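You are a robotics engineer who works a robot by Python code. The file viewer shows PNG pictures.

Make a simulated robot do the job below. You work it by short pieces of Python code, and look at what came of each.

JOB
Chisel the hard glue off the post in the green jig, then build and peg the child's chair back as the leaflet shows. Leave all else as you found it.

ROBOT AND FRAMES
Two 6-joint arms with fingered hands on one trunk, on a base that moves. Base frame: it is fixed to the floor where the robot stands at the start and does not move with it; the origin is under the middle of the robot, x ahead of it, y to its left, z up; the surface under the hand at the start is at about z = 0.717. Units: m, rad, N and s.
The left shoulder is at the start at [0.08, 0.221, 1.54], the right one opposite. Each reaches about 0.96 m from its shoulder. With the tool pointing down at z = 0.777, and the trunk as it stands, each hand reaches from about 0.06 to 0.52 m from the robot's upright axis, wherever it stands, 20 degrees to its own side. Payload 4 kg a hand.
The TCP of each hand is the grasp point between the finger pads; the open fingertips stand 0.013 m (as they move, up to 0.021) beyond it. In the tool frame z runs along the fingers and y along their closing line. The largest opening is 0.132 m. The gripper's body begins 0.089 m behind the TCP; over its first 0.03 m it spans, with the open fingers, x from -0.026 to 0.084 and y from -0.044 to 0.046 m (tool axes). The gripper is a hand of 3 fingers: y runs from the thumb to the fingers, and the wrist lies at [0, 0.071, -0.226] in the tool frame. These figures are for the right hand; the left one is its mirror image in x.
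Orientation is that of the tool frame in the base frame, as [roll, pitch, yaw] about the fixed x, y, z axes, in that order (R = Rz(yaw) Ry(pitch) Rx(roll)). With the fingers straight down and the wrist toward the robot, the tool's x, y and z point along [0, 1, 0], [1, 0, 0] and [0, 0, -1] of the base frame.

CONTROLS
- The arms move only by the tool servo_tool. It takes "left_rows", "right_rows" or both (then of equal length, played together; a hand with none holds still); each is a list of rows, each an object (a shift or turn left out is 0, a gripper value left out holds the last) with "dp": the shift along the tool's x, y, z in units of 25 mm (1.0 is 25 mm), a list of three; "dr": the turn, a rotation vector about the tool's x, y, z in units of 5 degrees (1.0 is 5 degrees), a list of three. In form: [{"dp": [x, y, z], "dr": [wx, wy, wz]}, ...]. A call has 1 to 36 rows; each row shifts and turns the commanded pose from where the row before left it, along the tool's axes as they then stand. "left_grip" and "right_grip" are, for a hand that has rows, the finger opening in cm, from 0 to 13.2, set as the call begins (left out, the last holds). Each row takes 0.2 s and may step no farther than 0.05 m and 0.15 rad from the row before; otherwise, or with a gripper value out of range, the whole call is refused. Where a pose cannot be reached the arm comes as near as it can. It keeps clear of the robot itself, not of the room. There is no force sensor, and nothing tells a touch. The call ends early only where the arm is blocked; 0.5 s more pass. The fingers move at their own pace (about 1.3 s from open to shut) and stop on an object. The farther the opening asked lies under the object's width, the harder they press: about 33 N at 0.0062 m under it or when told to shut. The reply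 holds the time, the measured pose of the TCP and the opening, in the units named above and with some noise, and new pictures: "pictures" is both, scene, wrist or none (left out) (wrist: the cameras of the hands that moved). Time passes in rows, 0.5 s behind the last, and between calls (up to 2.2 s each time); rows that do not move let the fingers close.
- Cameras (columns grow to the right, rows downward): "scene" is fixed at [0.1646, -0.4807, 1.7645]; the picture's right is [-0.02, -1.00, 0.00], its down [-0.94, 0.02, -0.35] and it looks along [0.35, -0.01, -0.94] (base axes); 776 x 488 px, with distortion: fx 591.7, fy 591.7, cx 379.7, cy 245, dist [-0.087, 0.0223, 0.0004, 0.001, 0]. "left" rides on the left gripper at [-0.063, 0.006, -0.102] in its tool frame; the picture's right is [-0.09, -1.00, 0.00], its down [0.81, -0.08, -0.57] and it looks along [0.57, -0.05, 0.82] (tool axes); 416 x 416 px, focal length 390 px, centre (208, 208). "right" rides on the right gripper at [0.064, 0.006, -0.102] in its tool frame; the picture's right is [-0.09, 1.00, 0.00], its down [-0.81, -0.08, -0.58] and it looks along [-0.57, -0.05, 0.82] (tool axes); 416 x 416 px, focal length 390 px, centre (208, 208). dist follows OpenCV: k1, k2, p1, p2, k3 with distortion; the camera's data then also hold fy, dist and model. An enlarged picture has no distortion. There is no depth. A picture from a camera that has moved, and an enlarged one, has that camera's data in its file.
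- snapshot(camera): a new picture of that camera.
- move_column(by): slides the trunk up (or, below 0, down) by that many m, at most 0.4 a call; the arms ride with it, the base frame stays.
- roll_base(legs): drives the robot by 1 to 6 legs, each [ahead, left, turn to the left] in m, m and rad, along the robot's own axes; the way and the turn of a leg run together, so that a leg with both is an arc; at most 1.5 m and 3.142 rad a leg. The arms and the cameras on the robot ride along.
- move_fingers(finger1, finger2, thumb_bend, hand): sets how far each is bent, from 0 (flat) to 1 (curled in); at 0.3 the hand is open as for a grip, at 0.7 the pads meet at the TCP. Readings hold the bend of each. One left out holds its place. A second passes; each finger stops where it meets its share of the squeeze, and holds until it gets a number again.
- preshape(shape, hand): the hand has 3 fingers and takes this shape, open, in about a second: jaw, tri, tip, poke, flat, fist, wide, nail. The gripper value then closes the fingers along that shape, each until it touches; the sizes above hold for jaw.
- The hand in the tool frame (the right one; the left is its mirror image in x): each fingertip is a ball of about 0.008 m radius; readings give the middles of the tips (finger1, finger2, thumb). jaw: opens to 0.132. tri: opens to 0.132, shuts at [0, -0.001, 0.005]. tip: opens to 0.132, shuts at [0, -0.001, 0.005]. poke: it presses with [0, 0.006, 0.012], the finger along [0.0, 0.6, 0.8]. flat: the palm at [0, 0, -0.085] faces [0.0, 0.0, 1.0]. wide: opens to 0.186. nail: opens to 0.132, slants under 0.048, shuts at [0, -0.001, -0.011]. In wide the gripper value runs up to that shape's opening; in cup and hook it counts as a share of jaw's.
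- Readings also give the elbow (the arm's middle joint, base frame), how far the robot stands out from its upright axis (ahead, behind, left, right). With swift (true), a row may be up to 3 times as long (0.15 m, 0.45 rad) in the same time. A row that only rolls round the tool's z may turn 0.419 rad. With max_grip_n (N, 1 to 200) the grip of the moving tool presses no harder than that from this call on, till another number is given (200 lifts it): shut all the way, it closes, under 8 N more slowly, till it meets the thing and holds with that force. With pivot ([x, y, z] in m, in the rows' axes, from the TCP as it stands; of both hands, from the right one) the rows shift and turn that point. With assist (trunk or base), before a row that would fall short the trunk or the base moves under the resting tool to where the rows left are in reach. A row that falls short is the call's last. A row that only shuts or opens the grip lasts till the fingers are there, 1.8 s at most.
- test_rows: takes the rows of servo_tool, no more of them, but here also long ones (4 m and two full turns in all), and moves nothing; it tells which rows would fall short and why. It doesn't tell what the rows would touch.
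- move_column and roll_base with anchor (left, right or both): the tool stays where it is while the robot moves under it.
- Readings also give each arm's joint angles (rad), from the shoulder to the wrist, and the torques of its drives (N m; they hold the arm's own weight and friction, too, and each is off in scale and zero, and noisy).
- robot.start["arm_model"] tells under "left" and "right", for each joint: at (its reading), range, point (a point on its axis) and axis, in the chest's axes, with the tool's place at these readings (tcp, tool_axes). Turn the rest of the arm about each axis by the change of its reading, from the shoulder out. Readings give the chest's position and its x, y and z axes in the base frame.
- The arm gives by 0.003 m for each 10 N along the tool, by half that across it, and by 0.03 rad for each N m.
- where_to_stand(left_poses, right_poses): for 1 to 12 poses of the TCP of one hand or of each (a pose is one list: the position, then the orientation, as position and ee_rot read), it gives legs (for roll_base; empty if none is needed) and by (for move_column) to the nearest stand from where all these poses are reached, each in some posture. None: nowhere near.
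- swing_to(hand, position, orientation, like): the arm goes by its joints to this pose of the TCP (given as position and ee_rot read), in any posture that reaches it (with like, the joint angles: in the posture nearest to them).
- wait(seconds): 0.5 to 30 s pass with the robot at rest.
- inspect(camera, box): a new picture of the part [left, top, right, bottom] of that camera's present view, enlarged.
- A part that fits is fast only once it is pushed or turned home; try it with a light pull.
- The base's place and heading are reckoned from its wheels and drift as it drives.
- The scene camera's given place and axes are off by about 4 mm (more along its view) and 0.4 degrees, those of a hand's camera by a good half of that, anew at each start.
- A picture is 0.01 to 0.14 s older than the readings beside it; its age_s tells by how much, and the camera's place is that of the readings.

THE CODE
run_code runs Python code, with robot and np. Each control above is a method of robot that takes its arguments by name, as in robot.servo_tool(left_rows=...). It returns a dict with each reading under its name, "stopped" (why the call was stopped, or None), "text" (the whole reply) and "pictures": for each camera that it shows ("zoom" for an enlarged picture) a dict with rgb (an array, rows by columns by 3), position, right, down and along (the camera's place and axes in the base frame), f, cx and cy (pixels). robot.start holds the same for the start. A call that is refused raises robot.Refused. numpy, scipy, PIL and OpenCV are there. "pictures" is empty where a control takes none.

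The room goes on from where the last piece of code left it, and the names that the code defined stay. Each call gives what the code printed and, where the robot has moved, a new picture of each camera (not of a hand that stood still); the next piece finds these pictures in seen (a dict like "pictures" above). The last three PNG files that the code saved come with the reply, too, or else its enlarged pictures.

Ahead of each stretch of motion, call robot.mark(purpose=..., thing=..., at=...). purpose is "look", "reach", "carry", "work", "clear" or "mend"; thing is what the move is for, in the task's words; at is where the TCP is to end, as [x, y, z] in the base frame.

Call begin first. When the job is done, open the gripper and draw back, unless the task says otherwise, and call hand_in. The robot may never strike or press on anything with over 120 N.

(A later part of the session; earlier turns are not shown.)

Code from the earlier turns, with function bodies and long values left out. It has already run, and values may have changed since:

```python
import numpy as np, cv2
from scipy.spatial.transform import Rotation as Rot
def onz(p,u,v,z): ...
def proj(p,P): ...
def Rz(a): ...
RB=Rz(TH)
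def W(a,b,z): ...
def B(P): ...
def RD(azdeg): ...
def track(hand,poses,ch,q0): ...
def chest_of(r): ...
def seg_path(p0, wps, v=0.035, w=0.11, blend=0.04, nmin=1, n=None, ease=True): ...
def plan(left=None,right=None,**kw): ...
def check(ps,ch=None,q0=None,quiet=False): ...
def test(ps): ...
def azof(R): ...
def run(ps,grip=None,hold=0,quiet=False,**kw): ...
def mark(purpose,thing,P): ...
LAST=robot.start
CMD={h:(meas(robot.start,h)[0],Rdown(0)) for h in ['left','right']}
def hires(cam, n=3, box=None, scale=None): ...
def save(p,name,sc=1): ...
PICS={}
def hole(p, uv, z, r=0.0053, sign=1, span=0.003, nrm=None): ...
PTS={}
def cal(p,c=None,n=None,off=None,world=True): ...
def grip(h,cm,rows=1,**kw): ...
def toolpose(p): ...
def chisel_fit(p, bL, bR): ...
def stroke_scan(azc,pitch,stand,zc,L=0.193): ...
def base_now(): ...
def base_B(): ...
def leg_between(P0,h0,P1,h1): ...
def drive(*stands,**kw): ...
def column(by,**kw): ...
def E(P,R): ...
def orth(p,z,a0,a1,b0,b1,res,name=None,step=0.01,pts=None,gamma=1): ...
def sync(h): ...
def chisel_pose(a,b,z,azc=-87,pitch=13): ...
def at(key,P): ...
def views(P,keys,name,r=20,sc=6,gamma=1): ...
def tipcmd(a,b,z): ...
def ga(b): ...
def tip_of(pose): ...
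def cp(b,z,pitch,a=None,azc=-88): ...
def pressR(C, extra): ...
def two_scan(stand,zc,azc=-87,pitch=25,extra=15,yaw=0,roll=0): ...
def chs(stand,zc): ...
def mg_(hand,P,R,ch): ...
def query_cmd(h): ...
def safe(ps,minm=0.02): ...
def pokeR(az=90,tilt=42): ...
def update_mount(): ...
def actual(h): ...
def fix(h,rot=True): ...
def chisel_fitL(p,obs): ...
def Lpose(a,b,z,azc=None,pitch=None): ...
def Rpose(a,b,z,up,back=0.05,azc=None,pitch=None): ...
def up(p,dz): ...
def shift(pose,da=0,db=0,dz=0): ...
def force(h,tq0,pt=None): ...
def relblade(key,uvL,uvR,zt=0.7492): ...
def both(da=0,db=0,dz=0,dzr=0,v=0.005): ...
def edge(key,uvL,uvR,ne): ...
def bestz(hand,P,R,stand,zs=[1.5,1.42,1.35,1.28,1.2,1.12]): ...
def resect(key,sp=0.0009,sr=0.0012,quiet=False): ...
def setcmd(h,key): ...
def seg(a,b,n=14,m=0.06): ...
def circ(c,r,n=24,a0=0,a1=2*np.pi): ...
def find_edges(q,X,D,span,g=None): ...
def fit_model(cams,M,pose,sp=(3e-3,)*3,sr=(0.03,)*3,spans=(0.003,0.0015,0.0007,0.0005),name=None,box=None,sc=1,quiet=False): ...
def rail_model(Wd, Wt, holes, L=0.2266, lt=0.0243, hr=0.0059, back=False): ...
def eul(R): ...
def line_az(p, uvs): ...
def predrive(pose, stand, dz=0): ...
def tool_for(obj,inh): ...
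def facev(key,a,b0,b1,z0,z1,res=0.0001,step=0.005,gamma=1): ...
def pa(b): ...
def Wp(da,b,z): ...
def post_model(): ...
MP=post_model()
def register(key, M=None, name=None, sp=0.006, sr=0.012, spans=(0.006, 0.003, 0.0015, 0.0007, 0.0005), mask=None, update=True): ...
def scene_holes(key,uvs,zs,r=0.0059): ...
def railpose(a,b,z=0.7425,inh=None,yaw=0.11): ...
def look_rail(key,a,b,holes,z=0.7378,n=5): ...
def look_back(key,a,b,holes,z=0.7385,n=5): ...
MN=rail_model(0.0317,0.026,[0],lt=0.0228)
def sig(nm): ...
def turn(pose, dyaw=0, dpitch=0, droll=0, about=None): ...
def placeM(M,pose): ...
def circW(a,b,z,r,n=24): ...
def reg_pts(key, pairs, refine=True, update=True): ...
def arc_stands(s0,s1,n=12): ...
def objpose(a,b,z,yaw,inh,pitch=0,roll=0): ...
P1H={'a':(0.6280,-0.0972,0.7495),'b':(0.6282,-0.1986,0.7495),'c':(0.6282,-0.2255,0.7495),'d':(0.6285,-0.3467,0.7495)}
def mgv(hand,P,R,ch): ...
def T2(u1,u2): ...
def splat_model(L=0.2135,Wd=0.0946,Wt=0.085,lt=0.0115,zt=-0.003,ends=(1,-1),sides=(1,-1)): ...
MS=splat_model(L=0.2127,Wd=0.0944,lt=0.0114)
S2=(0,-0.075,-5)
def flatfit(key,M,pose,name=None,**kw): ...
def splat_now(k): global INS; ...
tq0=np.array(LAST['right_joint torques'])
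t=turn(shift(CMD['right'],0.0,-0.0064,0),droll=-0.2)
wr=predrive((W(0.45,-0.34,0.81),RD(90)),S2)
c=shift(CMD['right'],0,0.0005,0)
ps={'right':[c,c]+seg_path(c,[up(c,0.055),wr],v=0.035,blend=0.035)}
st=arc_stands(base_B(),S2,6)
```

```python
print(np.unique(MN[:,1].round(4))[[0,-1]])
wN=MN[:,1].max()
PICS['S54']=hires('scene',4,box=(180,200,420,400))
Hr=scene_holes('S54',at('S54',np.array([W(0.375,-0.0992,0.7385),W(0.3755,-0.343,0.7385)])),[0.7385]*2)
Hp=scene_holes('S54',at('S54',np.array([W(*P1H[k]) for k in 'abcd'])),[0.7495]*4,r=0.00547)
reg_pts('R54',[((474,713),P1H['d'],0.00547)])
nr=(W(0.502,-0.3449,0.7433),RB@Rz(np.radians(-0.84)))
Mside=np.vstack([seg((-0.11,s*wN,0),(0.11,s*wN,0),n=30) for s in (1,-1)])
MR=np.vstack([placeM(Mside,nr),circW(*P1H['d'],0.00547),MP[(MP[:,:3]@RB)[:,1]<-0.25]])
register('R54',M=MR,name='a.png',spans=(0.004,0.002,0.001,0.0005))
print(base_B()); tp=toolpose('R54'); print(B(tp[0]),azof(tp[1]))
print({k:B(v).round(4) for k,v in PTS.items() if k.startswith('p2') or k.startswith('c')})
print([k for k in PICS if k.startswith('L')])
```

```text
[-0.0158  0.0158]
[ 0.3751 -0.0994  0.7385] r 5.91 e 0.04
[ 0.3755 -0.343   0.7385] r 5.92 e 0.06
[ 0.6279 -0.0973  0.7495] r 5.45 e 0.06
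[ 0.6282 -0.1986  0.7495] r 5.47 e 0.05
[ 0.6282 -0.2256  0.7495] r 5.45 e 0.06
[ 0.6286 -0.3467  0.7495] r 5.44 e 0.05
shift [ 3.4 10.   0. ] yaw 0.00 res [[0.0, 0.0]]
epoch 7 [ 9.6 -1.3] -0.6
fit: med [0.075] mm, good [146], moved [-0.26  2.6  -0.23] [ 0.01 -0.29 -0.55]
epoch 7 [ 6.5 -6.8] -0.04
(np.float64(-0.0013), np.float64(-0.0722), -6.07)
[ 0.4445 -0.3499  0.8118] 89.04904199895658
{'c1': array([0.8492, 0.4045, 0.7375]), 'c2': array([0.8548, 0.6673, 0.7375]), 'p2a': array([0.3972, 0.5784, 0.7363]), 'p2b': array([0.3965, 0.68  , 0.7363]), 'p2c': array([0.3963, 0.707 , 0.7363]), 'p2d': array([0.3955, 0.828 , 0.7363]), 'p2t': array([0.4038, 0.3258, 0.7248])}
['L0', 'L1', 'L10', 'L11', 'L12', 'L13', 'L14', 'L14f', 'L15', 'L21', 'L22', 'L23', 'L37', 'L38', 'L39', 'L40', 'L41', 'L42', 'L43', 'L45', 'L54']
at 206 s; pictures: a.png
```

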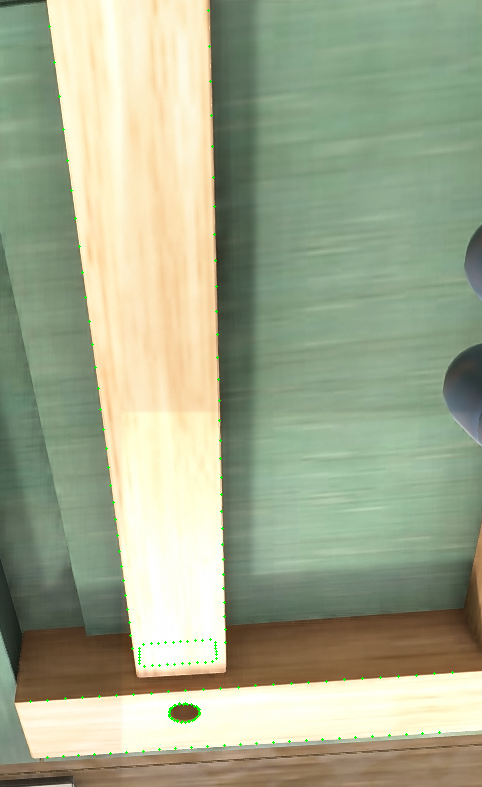

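```python
setcmd('right','R54'); setcmd('left','L54')
gr=E(W(0.44,-0.3475,0.7405),RD(89.3))
gl=E(W(0.4017,0.6185,0.727),RD(0.4))
mark('reach','second post',gl[0])
ps=plan(right=[up(gr,0.045),gr],left=[E(W(0.40,0.60,0.785),RD(-9)),up(gl,0.033)],v=0.025,w=0.09,blend=0.03); safe(ps)
print([B(p[0]).round(3)[2] for p in ps['right']])
run(ps,grip={'right':5.2})
PICS['L55']=hires('left',2); save(PICS['L55'],'a.png')
PICS['R55']=hires('right',2); tp=toolpose('R55')
o=flatfit('R55',Mside,nr,name='b.png'); print(B(o[0]),eul(o[1]),B(tp[0]),LAST['right_fingertips'])
```

```text
left rows 11 err 0.0000 margin (0.09, 4, 3) dq 0.15 elbow z 0.98 q [ 1.02  0.75  0.61 -0.55 -1.8  -0.91]
right rows 11 err 0.0000 margin (0.16, 4, 0) dq 0.02 elbow z 0.97 q [-0.17  0.01  1.66 -0.7  -1.7  -1.57]
[np.float64(0.808), np.float64(0.802), np.float64(0.795), np.float64(0.788), np.float64(0.78), np.float64(0.773), np.float64(0.765), np.float64(0.758), np.float64(0.75), np.float64(0.744), np.float64(0.74)]
left B [0.3912 0.6228 0.7594] az 0.5 err mm [-2.1 -1.1 -0.6] deg [0.23 0.21 0.08] w 0.0479 q [ 1.02  0.72  0.68 -0.56 -1.82 -0.93]
right B [ 0.433  -0.3412  0.7401] az 89.2 err mm [ 0.8  0.8 -0.4] deg [-0.03 -0.17 -0.19] w 0.052 q [-0.17  0.    1.67 -0.7  -1.7  -1.57]
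t 209.5 stopped None chest z 1.3433 base [-0.0247, -0.0629, -0.342]
fit: med [0.121] mm, good [41], moved [ 0.   -0.51 -0.  ] [ 0.   -0.    0.06]
[ 0.502  -0.3454  0.7433] [-0.78 -0.    0.  ] [ 0.4418 -0.3466  0.7388] [[0.012, 0.034, 0.0051], [-0.0126, 0.0344, 0.0048], [-0.0003, -0.0356, 0.0041]]
at 210 s; pictures: scene, right, left, a.png, b.png
```

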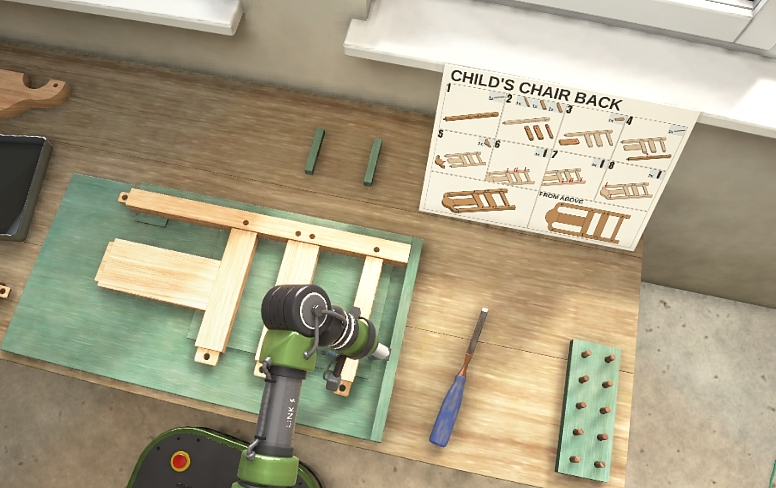

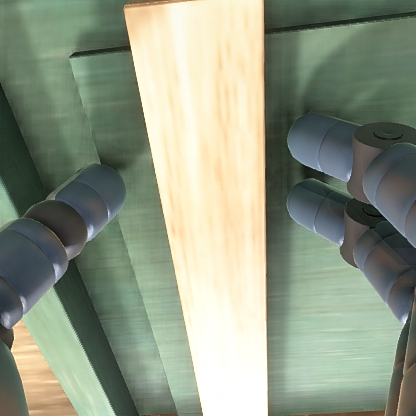

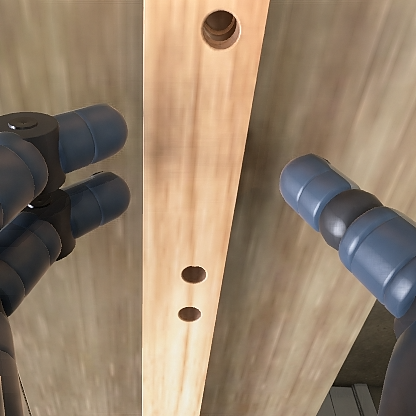

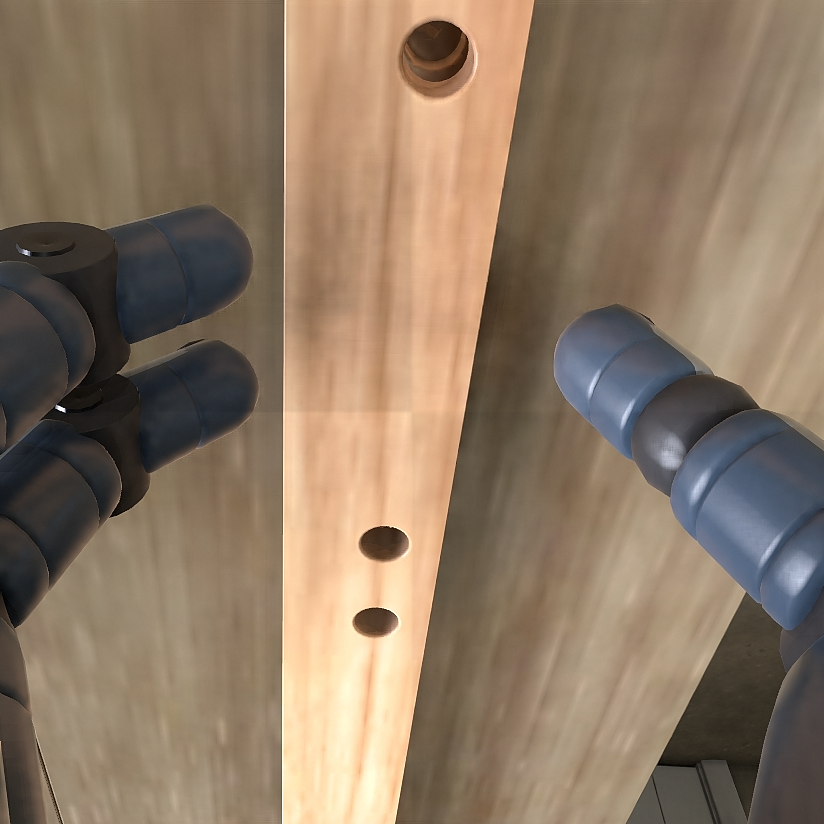

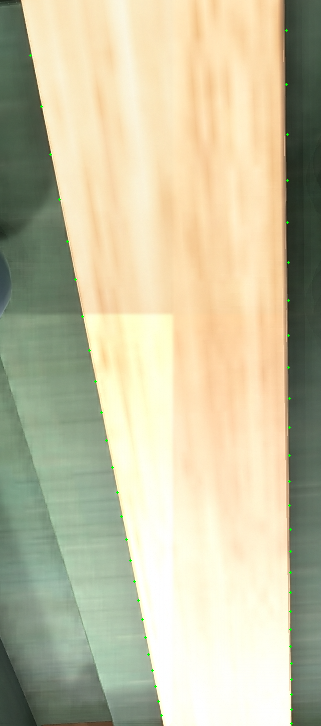

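```python
Mplat=seg((0.404,-0.381,0.7235),(0.50,-0.381,0.7235),n=30)
Mfence=seg((0.385,-0.406,0.739),(0.45,-0.406,0.739),n=20)
def rel_rail(key):
    o=flatfit(key,Mside,nr,spans=(0.005,0.002,0.001,0.0005),quiet=True); rb=B(o[0]+o[1]@np.array([-0.08,0,0]))[1]
    p=flatfit(key,Mplat-np.r_[0.45,-0.381,0,0,0,0],(W(0.45,-0.381,0),RB),quiet=True); pb=B(p[0]+p[1]@np.array([-0.028,0,0]))[1]
    return rb,pb,rb-pb
r0=rel_rail('R55'); print(r0, rel_rail('R54'))
t=shift(CMD['right'],0,-0.0108,0)
mark('mend','narrow rail',t[0])
ps=plan(right=[t],v=0.004); safe(ps); run(ps)
PICS['R56']=hires('right',2); r1=rel_rail('R56'); print(r1,'rear moved',(r1[2]-r0[2])*0.24/0.193)
H=look_back('S56',0.502,-0.347,[0])
```

```text
(np.float64(-0.34432632544867214), np.float64(-0.38237336200159117), np.float64(0.03804703655291902)) (np.float64(-0.343713271652988), np.float64(-0.38197630771629976), np.float64(0.03826303606331177))
right rows 5 err 0.0000 margin (0.31, 4, 0) dq 0.01 elbow z 0.97 q [-0.14  0.01  1.66 -0.7  -1.68 -1.6 ]
right B [ 0.4327 -0.3527  0.7377] az 89.2 err mm [ 0.4  0.1 -2.8] deg [-0.03 -0.17 -0.19] w 0.052 q [-0.14  0.    1.66 -0.7  -1.68 -1.59]
t 210.9 stopped None chest z 1.3433 base [-0.0247, -0.0629, -0.342]
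(np.float64(-0.34764278515818287), np.float64(-0.38263223992153506), np.float64(0.03498945476335219)) rear moved -0.00380217424609347
[ 0.3756 -0.3468  0.7385] r 5.89 e 0.06
at 211 s; pictures: scene, right, b.png
```

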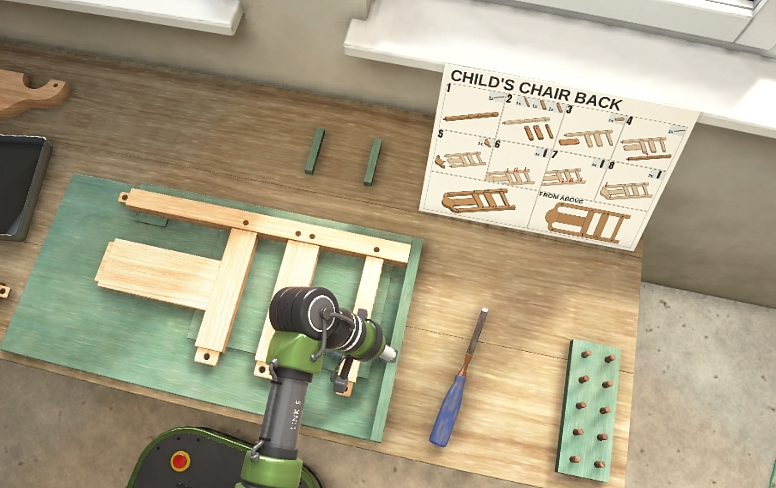

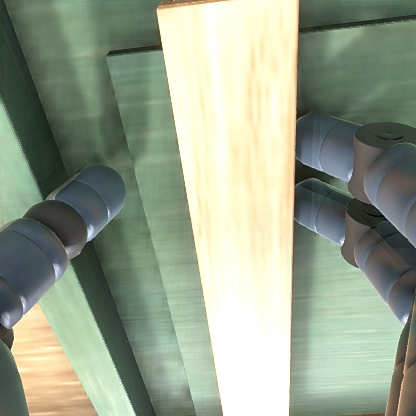

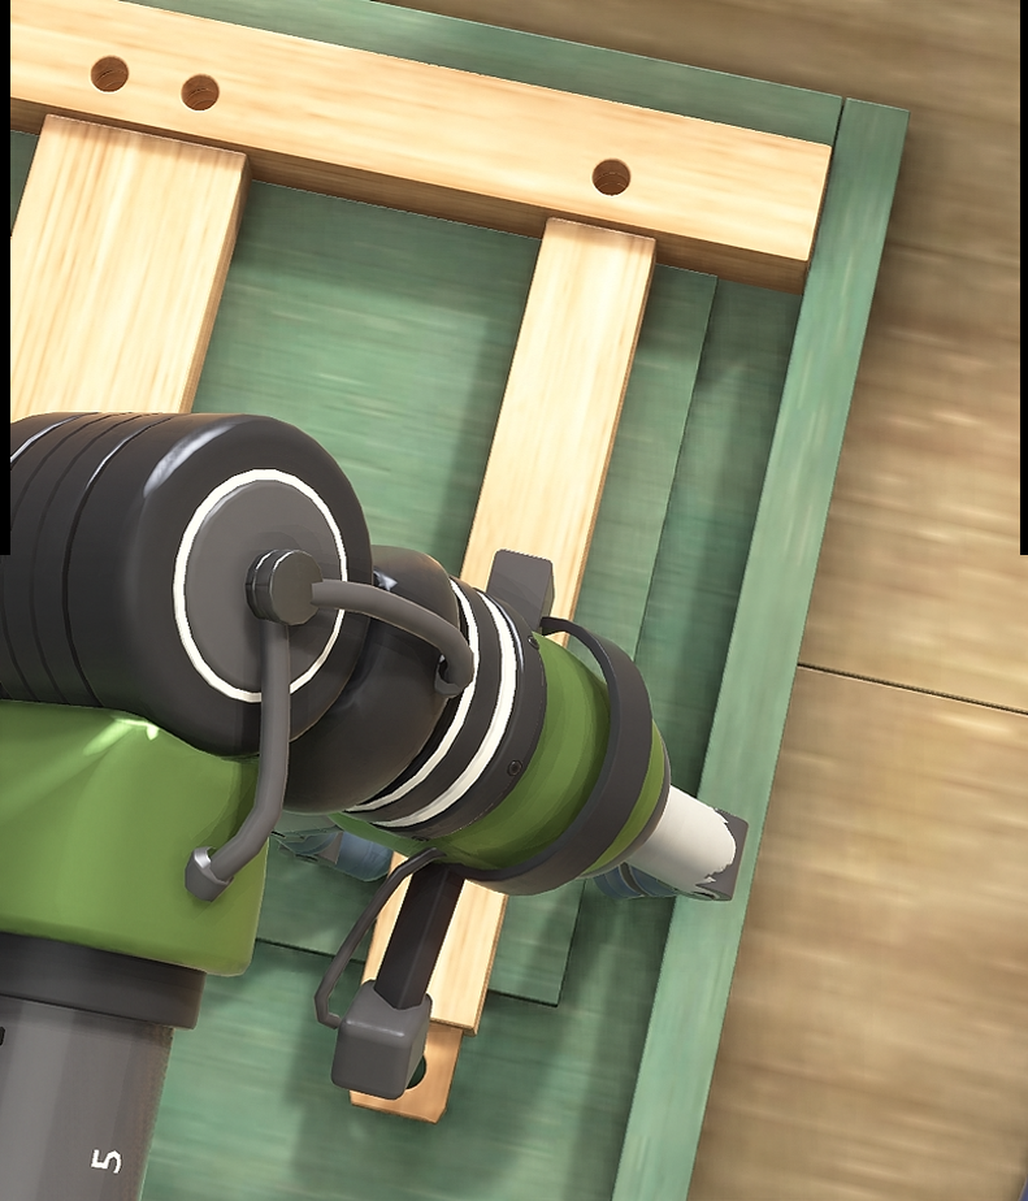

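```python
def post_model(Wd=0.0346,yh=0.0049,r=0.00547,x0=-0.2404,x1=0.3087,n=110):
    m=[seg((x0,s*Wd/2,-0.0002),(x1,s*Wd/2,-0.0002),n=n,m=0.01) for s in (1,-1)]
    m+=[circ((x,yh,0),r,n=20) for x in (0,0.1013,0.1282,0.2494)]
    return np.vstack(m)
M2=post_model()
q=cal('L55')
H=[B(onz(q,*hole(q,uv,0.737,r=0.0055)[0],0.737)) for uv in [(437,58),(384,543),(375,622)]]; print(np.array(H))
p20=(W(H[0][0]+0.0049,H[0][1],0.737),RB@Rz(np.radians(90.4)))
o=fit_model(q,M2,p20,name='a.png'); print(B(o[0]),eul(o[1]))
tp=toolpose('L55'); print(B(tp[0]),eul(tp[1]),azof(tp[1]), LAST['left_fingertips'])
print('tcp in post frame',o[1].T@(tp[0]-o[0]))
```

```text
[[0.3995 0.5791 0.737 ]
 [0.3988 0.681  0.737 ]
 [0.3986 0.7081 0.737 ]]
fit: med [0.041] mm, good [124], moved [-4.45 -0.16  5.39] [1.49 0.29 0.  ]
[0.4046 0.5746 0.7424] [90.41  0.29  1.49]
[0.3998 0.6173 0.7605] [  90.51   -0.1  -179.92] 0.5083040793684908 [[-0.0118, 0.0317, 0.0049], [0.0121, 0.0313, 0.0057], [-0.0002, -0.0328, 0.004]]
tcp in post frame [0.0426 0.0049 0.0182]
at 211 s; pictures: a.png
```

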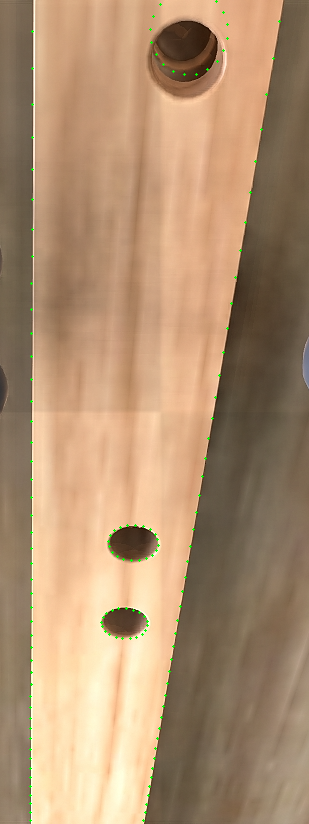

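```python
for z in (0.7375,):
    print([B(onz(q,*uv,z)).round(4) for uv in [(285,5),(533,5),(283,543),(443,543),(282,820),(398,820)]])
    print([B(onz(q,*hole(q,uv,z,r=0.0055)[0],z)).round(4) for uv in [(437,58),(384,543),(375,622)]])
for wd,yh in ((0.0356,0.0054),(0.036,0.0055),(0.0364,0.0056)):
    o=fit_model(q,post_model(wd,yh),(W(0.405,0.5793,0.7375),p20[1]),spans=(0.001,0.0006,0.0004),name='a.png'); print(wd,B(o[0]),eul(o[1]))
```

```text
[array([0.4222, 0.5739, 0.7375]), array([0.3865, 0.5702, 0.7375]), array([0.4214, 0.6826, 0.7375]), array([0.3856, 0.6789, 0.7375]), array([0.4205, 0.8047, 0.7375]), array([0.3841, 0.8011, 0.7375])]
[array([0.3995, 0.579 , 0.7375]), array([0.3989, 0.6805, 0.7375]), array([0.3987, 0.7075, 0.7375])]
fit: med [0.043] mm, good [130], moved [-1.13  0.44  1.22] [2.75 0.22 0.01]
0.0356 [0.4046 0.5782 0.7387] [90.41  0.22  2.75]
fit: med [0.045] mm, good [135], moved [-0.51  0.32  0.17] [5.3  0.15 0.01]
0.036 [0.4047 0.5788 0.7377] [90.42  0.15  5.3 ]
fit: med [0.042] mm, good [138], moved [-0.32  0.21 -0.63] [ 8.19 -0.01 -0.01]
0.0364 [0.4048 0.579  0.7369] [90.39 -0.01  8.19]
at 211 s; pictures: a.png
```

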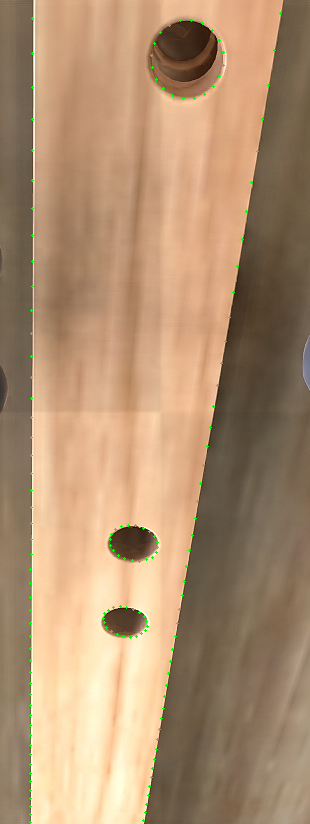

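```python
M2=post_model(0.0358,0.0048)
o2=fit_model(q,M2,(W(0.4044,0.579,0.7375),p20[1]),sr=(0.003,0.01,0.02),spans=(0.001,0.0006,0.0004)); print(B(o2[0]),eul(o2[1]))
t=turn(shift(CMD['left'],0.0035,0.0017,0.7275-0.7605),dyaw=-0.1)
c=CMD['right']; wr=E(W(0.41,-0.60,0.82),RD(88))
mark('reach','second post',t[0])
pr=seg_path(c,[shift(c,0,0.006,0.015),shift(c,0,0.004,0.06),wr],v=0.04,blend=0.03)
pl=seg_path(CMD['left'],[t],n=5); pl=pl+[pl[-1]]*(len(pr)-5)
ps={'left':pl,'right':pr}; safe(ps); run(ps)
PICS['L57']=hires('left',2); tp=toolpose('L57')
o2=fit_model(cal('L57'),M2,o2,sr=(0.003,0.01,0.02),name='a.png'); print(B(o2[0]),eul(o2[1]),'tcp in post frame',o2[1].T@(tp[0]-o2[0]))
PICS['S57']=hires('scene',4,box=(180,330,380,410))
Hr=scene_holes('S57',at('S57',np.array([W(0.375,b,0.7385) for b in (-0.0992,-0.2007,-0.2276,-0.347)])),[0.7385]*4)
```

```text
fit: med [0.037] mm, good [151], moved [-0.06 -0.    0.52] [-0.06  0.15  0.01]
[0.4044 0.5789 0.738 ] [90.41  0.15 -0.06]
left rows 10 err 0.1261 margin (0.0, 2, 4) dq 0.57 elbow z 1.06 q [ 1.01  0.63  0.79 -0.53 -1.85 -0.93]
right rows 10 err 0.0000 margin (0.22, 4, 2) dq 0.09 elbow z 0.97 q [ 0.46  0.13  1.75 -0.59 -1.49 -2.17]
Traceback (most recent call last):
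  File "code144", line 8, in <module>
    ps={'left':pl,'right':pr}; safe(ps); run(ps)
                               ~~~~^^^^
  File "code47", line 15, in safe
    check(ps); raise RuntimeError('path not in reach: %s err %.4f margin %.2f'%(h,e,m))
               ^^^^^^^^^^^^^^^^^^^^^^^^^^^^^^^^^^^^^^^^^^^^^^^^^^^^^^^^^^^^^^^^^^^^^^^^
RuntimeError: path not in reach: left err 0.1261 margin 0.00
at 211 s; pictures: none, as the robot has not moved
```

```python
t=turn(shift(CMD['left'],0.0035,0.0017,0.7275-0.7605),dyaw=-0.1,droll=8)
pl=seg_path(CMD['left'],[t],n=6); pl=pl+[pl[-1]]*(len(pr)-6)
ps={'left':pl,'right':pr}; safe(ps); run(ps)
PICS['L57']=hires('left',2); tp=toolpose('L57')
o2=fit_model(cal('L57'),M2,o2,sr=(0.003,0.01,0.02),name='a.png'); print(B(o2[0]),eul(o2[1]),'tcp in post frame',o2[1].T@(tp[0]-o2[0]))
PICS['S57']=hires('scene',4,box=(180,330,380,410))
Hr=scene_holes('S57',at('S57',np.array([W(0.375,b,0.7385) for b in (-0.0992,-0.2007,-0.2276,-0.347)])),[0.7385]*4)
```

```text
left rows 10 err 0.0000 margin (0.2, 4, 0) dq 0.03 elbow z 1.08 q [ 0.98  0.68  0.63 -0.6  -1.7  -0.78]
right rows 10 err 0.0000 margin (0.22, 4, 2) dq 0.09 elbow z 0.97 q [ 0.46  0.13  1.75 -0.59 -1.49 -2.17]
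left B [0.3959 0.6244 0.7277] az 0.5 err mm [-0.9 -1.2  0.7] deg [-0.15  0.26  0.21] w 0.0479 q [ 0.99  0.67  0.65 -0.6  -1.7  -0.79]
right B [ 0.4036 -0.5941  0.8173] az 88.2 err mm [ 1.1  0.5 -2.7] deg [-0.02  0.34  0.2 ] w 0.052 q [ 0.46  0.13  1.75 -0.59 -1.49 -2.17]
t 214.0 stopped None chest z 1.3427 base [-0.0247, -0.0629, -0.342]
fit: med [0.034] mm, good [143], moved [-0.6   1.41 -0.16] [-0.34 -0.11 -0.09]
[0.403  0.5783 0.7379] [90.32  0.04 -0.4 ] tcp in post frame [ 0.0396 -0.0003 -0.0102]
[ 0.375  -0.0994  0.7385] r 5.92 e 0.03
[ 0.3752 -0.2008  0.7385] r 5.92 e 0.03
[ 0.3753 -0.2277  0.7385] r 5.92 e 0.02
[ 0.3756 -0.347   0.7385] r 5.92 e 0.03
at 214 s; pictures: scene, right, left, a.png
```

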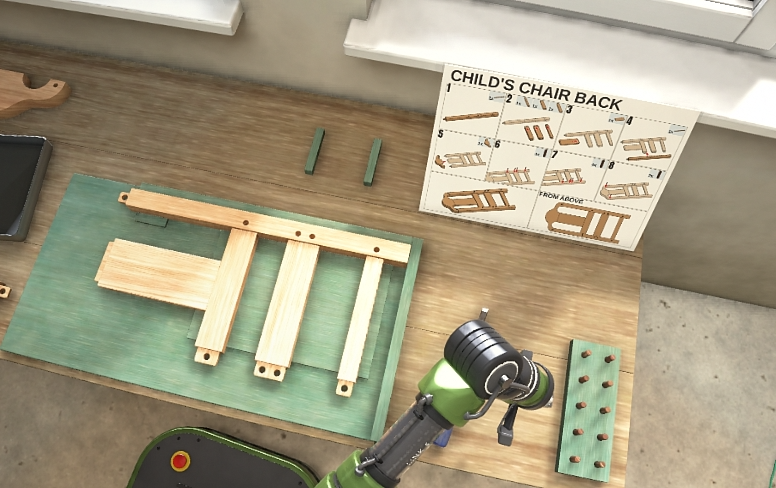

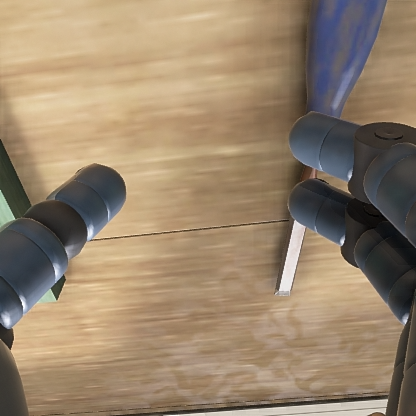

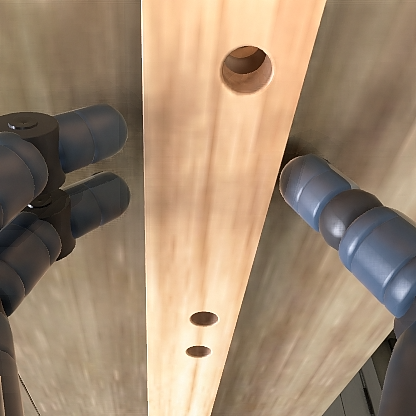

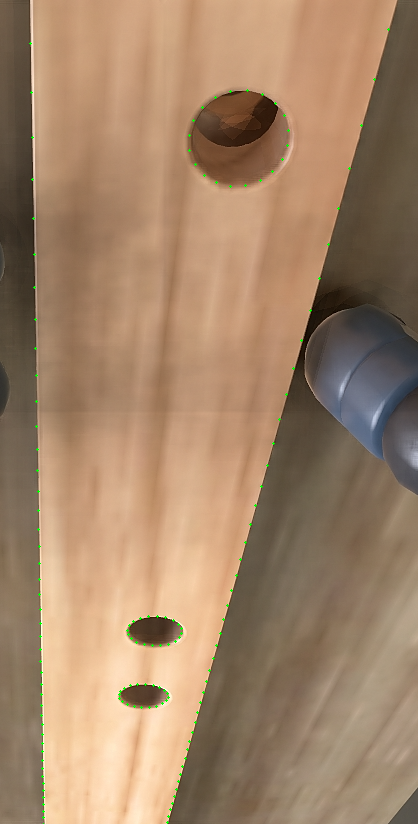

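```python
grip('left',0)
PICS['L58']=hires('left',2); tp=toolpose('L58')
o2=fit_model(cal('L58'),M2,o2,sr=(0.01,0.01,0.02)); print(B(o2[0]),eul(o2[1]),'tcp in post frame',o2[1].T@(tp[0]-o2[0]),LAST['left_fingertips'])
IN2=(tp[1].T@(o2[0]-tp[0]),tp[1].T@o2[1])
setcmd('left','L58')
def p2pose(a,b,z,yaw,inh=None,pitch=0,roll=0):
    # a,b: place of the grip point on the post; z: top face
    inh=inh or IN2; R=RB@Rz(np.radians(yaw))@Rot.from_euler('y',pitch,degrees=True).as_matrix()@Rot.from_euler('x',roll,degrees=True).as_matrix()
    return E(*tool_for((W(a,b,z)-R@np.array([0.04,0,0]),R),inh))
wps=[p2pose(0.403,0.617,0.765,89),p2pose(0.42,0.57,0.81,70),p2pose(0.48,0.43,0.82,35),p2pose(0.50,0.25,0.82,-5),p2pose(0.44,0.03,0.815,-50),p2pose(0.350,-0.125,0.795,-86),p2pose(0.341,-0.133,0.778,-89.9)]
ps=plan(left=wps,v=0.035,w=0.1,blend=0.05); check(ps); print(len(ps['left']))
o=track('left',ps['left'],chest_of(LAST),LAST['left_joint angles']); print([(round(x[2],2),x[3]) for x in o])
```

```text
left B [0.3937 0.624  0.7276] az 0.4 err mm [-3.1 -1.6  0.6] deg [-0.15  0.15  0.08] w 0.0318 q [ 0.99  0.67  0.64 -0.6  -1.7  -0.79]
t 215.8 stopped None chest z 1.3426 base [-0.0247, -0.0629, -0.342]
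fit: med [0.032] mm, good [139], moved [-0.29 -2.3  -0.67] [ 0.3  -0.01  0.02]
[0.4053 0.578  0.7372] [90.34  0.03 -0.1 ] tcp in post frame [ 0.0397  0.0015 -0.0112] [[-0.0116, 0.024, 0.0045], [0.0119, 0.0237, 0.0041], [-0.0006, -0.0229, 0.003]]
left rows 34 err 0.0000 margin (0.16, 4, 3) dq 0.15 elbow z 0.97 q [-0.85 -0.23  1.97 -0.52 -1.24 -2.09]
34
[(np.float64(0.25), 4), (np.float64(0.19), 4), (np.float64(0.17), 4), (np.float64(0.16), 4), (np.float64(0.17), 4), (np.float64(0.18), 4), (np.float64(0.19), 4), (np.float64(0.21), 4), (np.float64(0.23), 4), (np.float64(0.25), 4), (np.float64(0.27), 4), (np.float64(0.3), 4), (np.float64(0.32), 4), (np.float64(0.34), 4), (np.float64(0.36), 4), (np.float64(0.39), 4), (np.float64(0.41), 4), (np.float64(0.43), 4), (np.float64(0.45), 4), (np.float64(0.47), 4), (np.float64(0.49), 4), (np.float64(0.51), 4), (np.float64(0.52), 2), (np.float64(0.5), 2), (np.float64(0.5), 2), (np.float64(0.49), 2), (np.float64(0.49), 2), (np.float64(0.49), 2), (np.float64(0.49), 2), (np.float64(0.5), 2), (np.float64(0.52), 2), (np.float64(0.54), 2), (np.float64(0.56), 2), (np.float64(0.59), 2)]
at 216 s; pictures: scene, left, 696_zoom.png, 697_zoom.png, 698_zoom.png
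```

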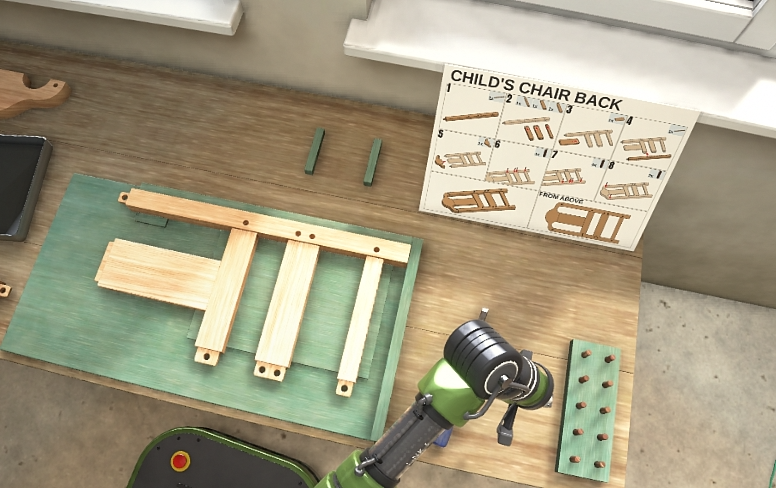

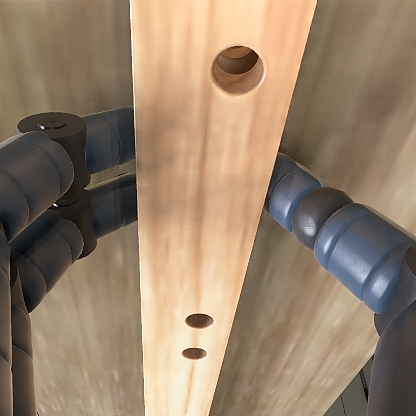

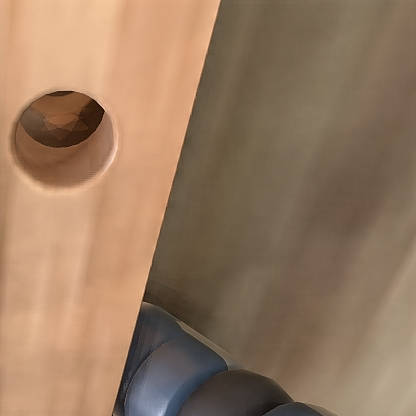

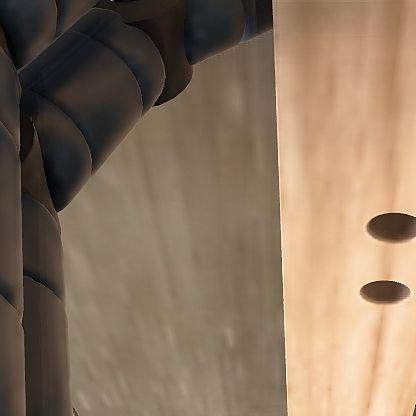

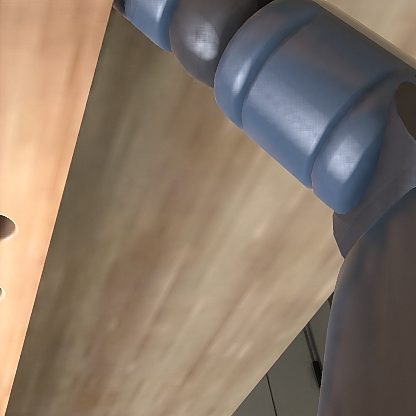

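```python
mark('carry','second post',W(0.341,-0.137,0.739))
ps=plan(left=[p2pose(0.404,0.617,0.76,90),p2pose(0.407,0.605,0.788,83)],v=0.015,w=0.06,blend=0.02); safe(ps); run(ps)
def p2_hand(k):
    global IN2
    PICS['L'+k]=hires('left',2); tp=toolpose('L'+k)
    o=fit_model(cal('L'+k),M2,(tp[0]+tp[1]@IN2[0],tp[1]@IN2[1]),sr=(0.02,0.03,0.03),spans=(0.004,0.002,0.001,0.0005),name='a.png'); print('hand',B(o[0]),eul(o[1]),'tcp in post',o[1].T@(tp[0]-o[0]))
    IN2=(tp[1].T@(o[0]-tp[0]),tp[1].T@o[1]); return o
o2=p2_hand('59')
```

```text
left rows 6 err 0.0000 margin (0.16, 4, 5) dq 0.09 elbow z 1.04 q [ 0.96  0.54  1.03 -0.67 -1.85 -1.02]
left B [0.3964 0.6125 0.7793] az -6.9 err mm [-0.6  2.2  2.5] deg [0.06 0.04 0.06] w 0.0318 q [ 0.97  0.54  1.03 -0.67 -1.84 -1.03]
t 217.6 stopped None chest z 1.3426 base [-0.0247, -0.0629, -0.342]
fit: med [0.038] mm, good [137], moved [-0.22 -0.13 -1.17] [ 0.19 -1.37  0.05]
hand [0.4019 0.5663 0.7899] [83.11 -1.4   0.17] tcp in post [ 0.0397  0.0016 -0.011 ]
at 218 s; pictures: scene, left, a.png
```

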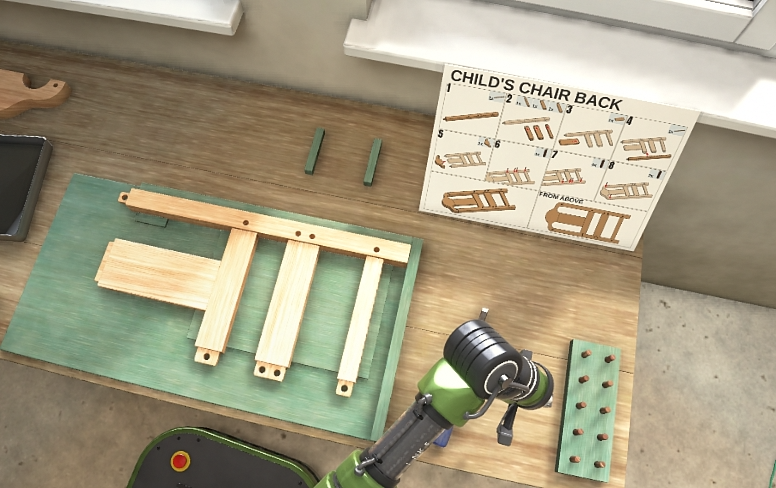

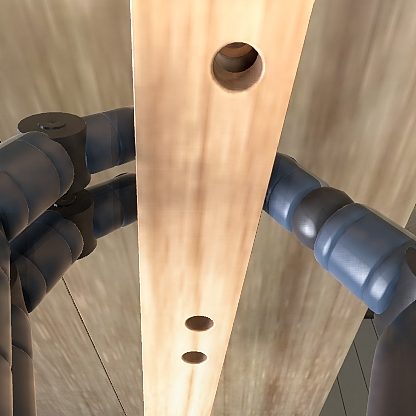

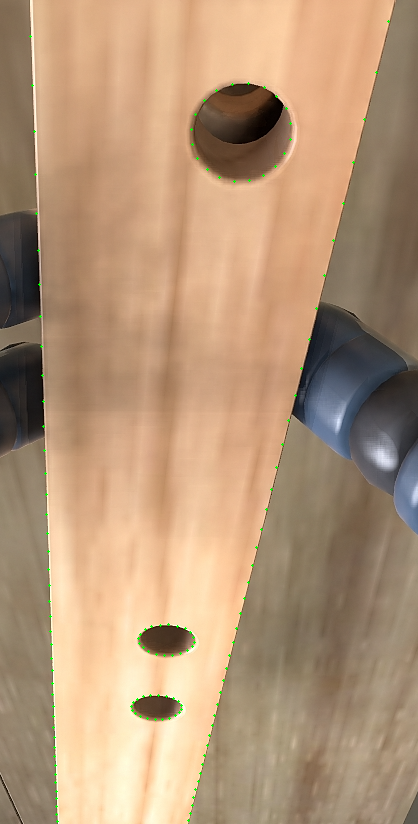

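```python
wps=[p2pose(0.425,0.56,0.815,67),p2pose(0.48,0.43,0.825,35),p2pose(0.50,0.25,0.825,-5),p2pose(0.44,0.03,0.82,-50),p2pose(0.350,-0.122,0.803,-86),p2pose(0.340,-0.133,0.783,-89.9)]
ps=plan(left=wps,v=0.035,w=0.1,blend=0.05); safe(ps); run(ps)
o2=p2_hand('60')
PICS['S60']=hires('scene',4,box=(30,300,400,450)); save(PICS['S60'],'b.png')
```

```text
left rows 32 err 0.0000 margin (0.15, 4, 1) dq 0.09 elbow z 0.97 q [-0.86 -0.22  1.98 -0.53 -1.28 -2.11]
left B [ 0.3355 -0.1245  0.7701] az -179.7 err mm [ 1.7  2.9 -1.9] deg [ 0.18 -0.18  0.2 ] w 0.0319 q [-0.86 -0.23  1.99 -0.53 -1.27 -2.1 ]
t 225.4 stopped None chest z 1.3445 base [-0.0247, -0.0629, -0.342]
fit: med [0.043] mm, good [129], moved [-0.35  0.89 -1.88] [-0.42 -2.13 -0.09]
hand [ 0.3427 -0.0909  0.7785] [-89.85  -2.02  -0.16] tcp in post [ 0.0397  0.0008 -0.0106]
at 225 s; pictures: scene, left, a.png, b.png
```

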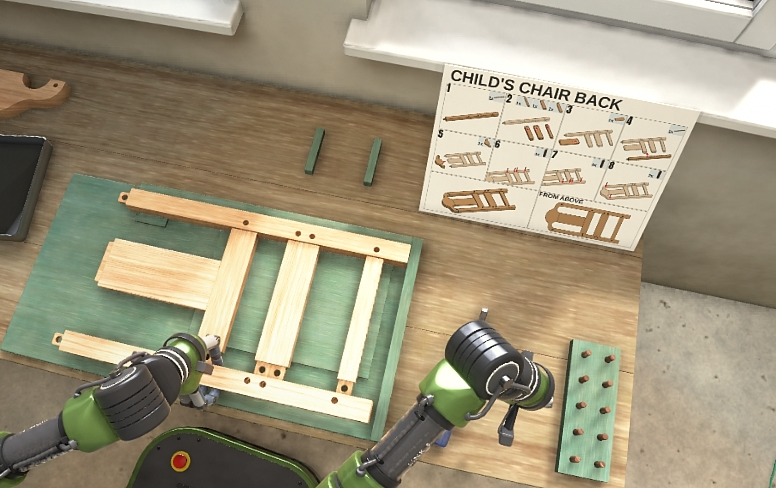

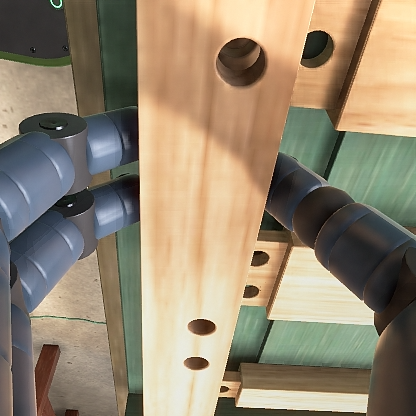

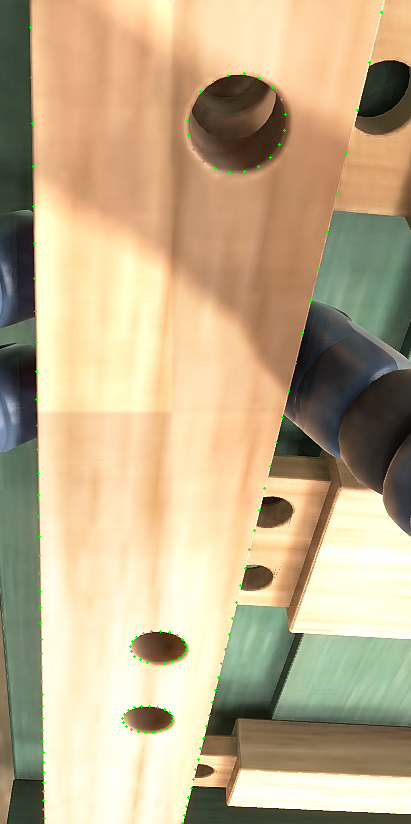

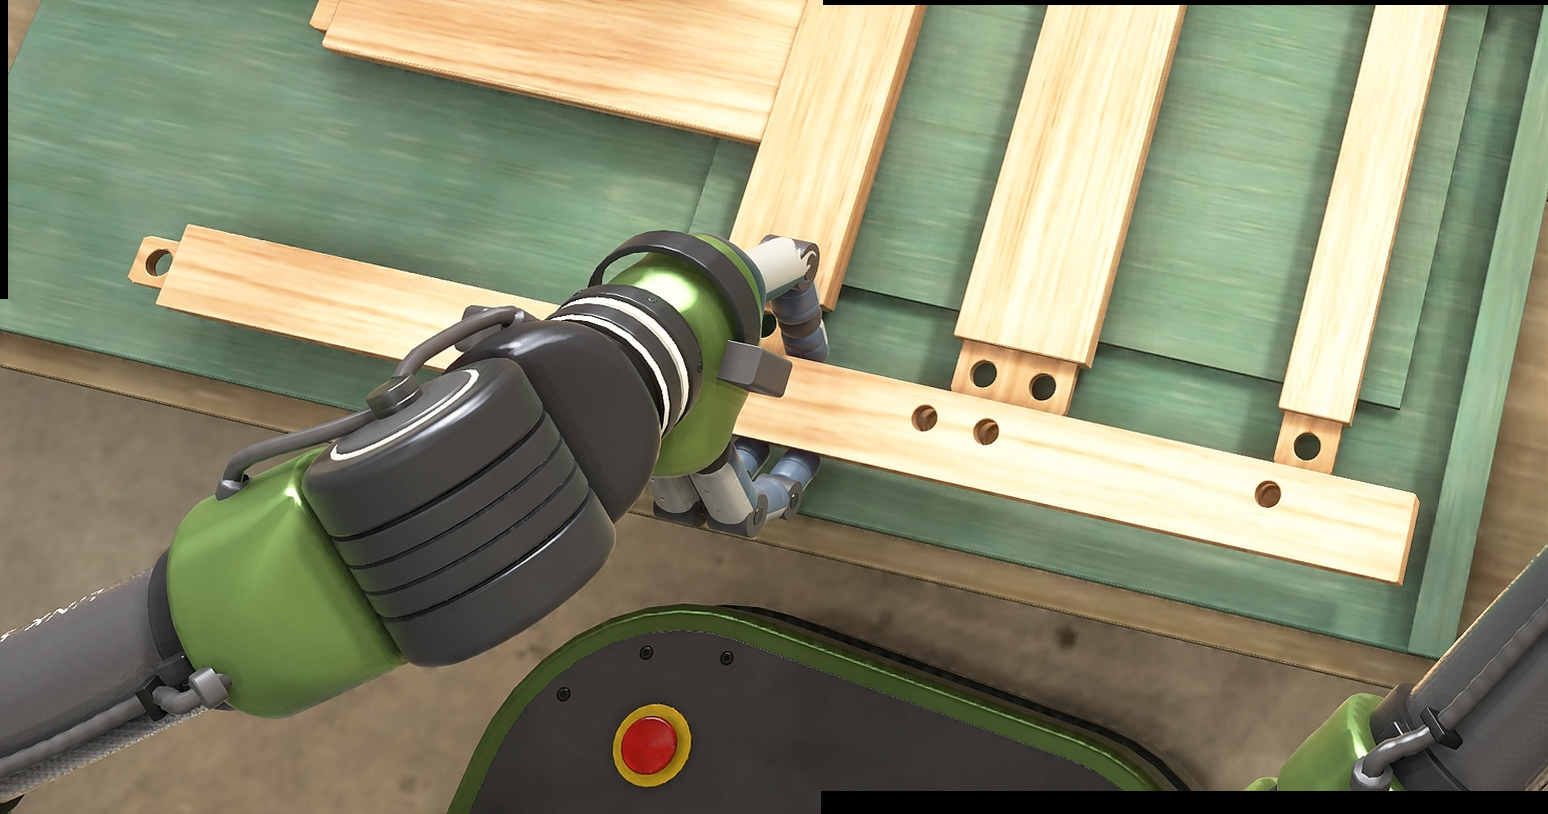

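```python
HX=np.array([[0,0.0048,0],[0.1013,0.0048,0],[0.1282,0.0048,0],[0.2494,0.0048,0],[-0.2535,0,-0.011]])
def p2_scene(key,o,idx=(1,2,3,4),flat=None,box=(30,300,400,450)):
    if key not in PICS: PICS[key]=hires('scene',4,box=box)
    X=HX[list(idx)]@o[1].T+o[0]
    if flat: X[:,2]=flat+HX[list(idx),2]
    q=cal(key); H=[]
    for x,i in zip(X,idx):
        c,rr,e,_=hole(q,proj(q,x[None])[0],x[2],r=0.0059 if i==4 else 0.00547); c,rr,e,_=hole(q,c,x[2],r=0.0059 if i==4 else 0.00547); H.append(B(onz(q,*c,x[2]))); print(i,H[-1],'r %.2f'%(rr*1000),'pred',B(x))
    H=np.array(H); S=HX[list(idx),:2]; T=H[:,:2]; s0,t0=S.mean(0),T.mean(0); A=S-s0;Bm=T-t0
    yaw=np.arctan2((A[:,0]*Bm[:,1]-A[:,1]*Bm[:,0]).sum(),(A*Bm).sum()); Q=Rz(yaw)[:2,:2]; org=t0-Q@s0
    print('origin',org,'yaw %.2f'%np.degrees(yaw),'res',((A@Q.T-Bm)*1000).round(1).tolist()); return org,np.degrees(yaw)
org,yw=p2_scene('S60',o2)
gp=org+0.04*np.array([np.cos(np.radians(yw)),np.sin(np.radians(yw))]); zg=(o2[0]+o2[1]@np.array([0.04,0,0]))[2]; print(gp,zg)
t=turn(shift(CMD['left'],0.3405-gp[0],-0.1350-gp[1],0.7480-zg),dyaw=-89.89-yw,droll=1.7)
m=turn(shift(CMD['left'],0.3400-gp[0],-0.1335-gp[1],0.765-zg),dyaw=-89.89-yw,droll=1.7)
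ps=plan(left=[m,t],v=0.007,w=0.02,blend=0.006); safe(ps); print(len(ps['left']))
```

```text
1 [ 0.3479 -0.1917  0.782 ] r 5.41 pred [ 0.3477 -0.1921  0.782 ]
2 [ 0.348  -0.2186  0.783 ] r 5.39 pred [ 0.3478 -0.219   0.783 ]
3 [ 0.3484 -0.3398  0.7872] r 5.40 pred [ 0.3481 -0.3401  0.7872]
4 [0.3416 0.161  0.7585] r 5.94 pred [0.342  0.1621 0.7585]
origin [ 0.3426 -0.0909] yaw -89.76 res [[-0.0, -0.5], [0.0, -0.5], [0.0, -0.5], [-0.0, 1.6]]
[ 0.3428 -0.1309] 0.779877638897883
left rows 7 err 0.0000 margin (0.6, 2, 0) dq 0.02 elbow z 0.97 q [-0.88 -0.21  1.87 -0.56 -1.23 -2.06]
7
at 225 s; pictures: none, as the robot has not moved
```

```python
tq0=np.array(LAST['left_joint torques'])
run(ps); print(force('left',tq0))
o2=p2_hand('61')
HX[4,0]=-0.2520
org,yw=p2_scene('S61',o2,flat=0.7493); save(PICS['S61'],'b.png'); save(PICS['L61'],'a.png')
```

```text
left B [ 0.3348 -0.1284  0.7399] az -179.8 err mm [ 3.3  3.  -0.3] deg [ 0.03 -0.3   0.28] w 0.0324 q [-0.88 -0.22  1.88 -0.56 -1.23 -2.05]
t 227.1 stopped None chest z 1.3445 base [-0.0247, -0.0629, -0.342]
(array([ 0.7,  0.5, -1.1]), array([-1.22,  1.31, -0.15, -0.17,  0.  ,  0.02]))
fit: med [0.043] mm, good [132], moved [0.08 0.47 0.48] [-0.45  0.52 -0.13]
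hand [ 0.3428 -0.095   0.7513] [-89.99   0.14  -0.55] tcp in post [ 0.0397  0.0005 -0.0107]
1 [ 0.3476 -0.195   0.7493] r 5.44 pred [ 0.3476 -0.1963  0.7493]
2 [ 0.3476 -0.222   0.7493] r 5.44 pred [ 0.3476 -0.2232  0.7493]
3 [ 0.348  -0.3433  0.7493] r 5.42 pred [ 0.3477 -0.3444  0.7493]
4 [0.3419 0.1582 0.7383] r 5.95 pred [0.3426 0.1571 0.7383]
origin [ 0.3425 -0.0938] yaw -89.85 res [[-0.0, -0.1], [0.0, -0.0], [0.0, 0.1], [0.0, -0.0]]
at 227 s; pictures: scene, left, b.png, a.png
```

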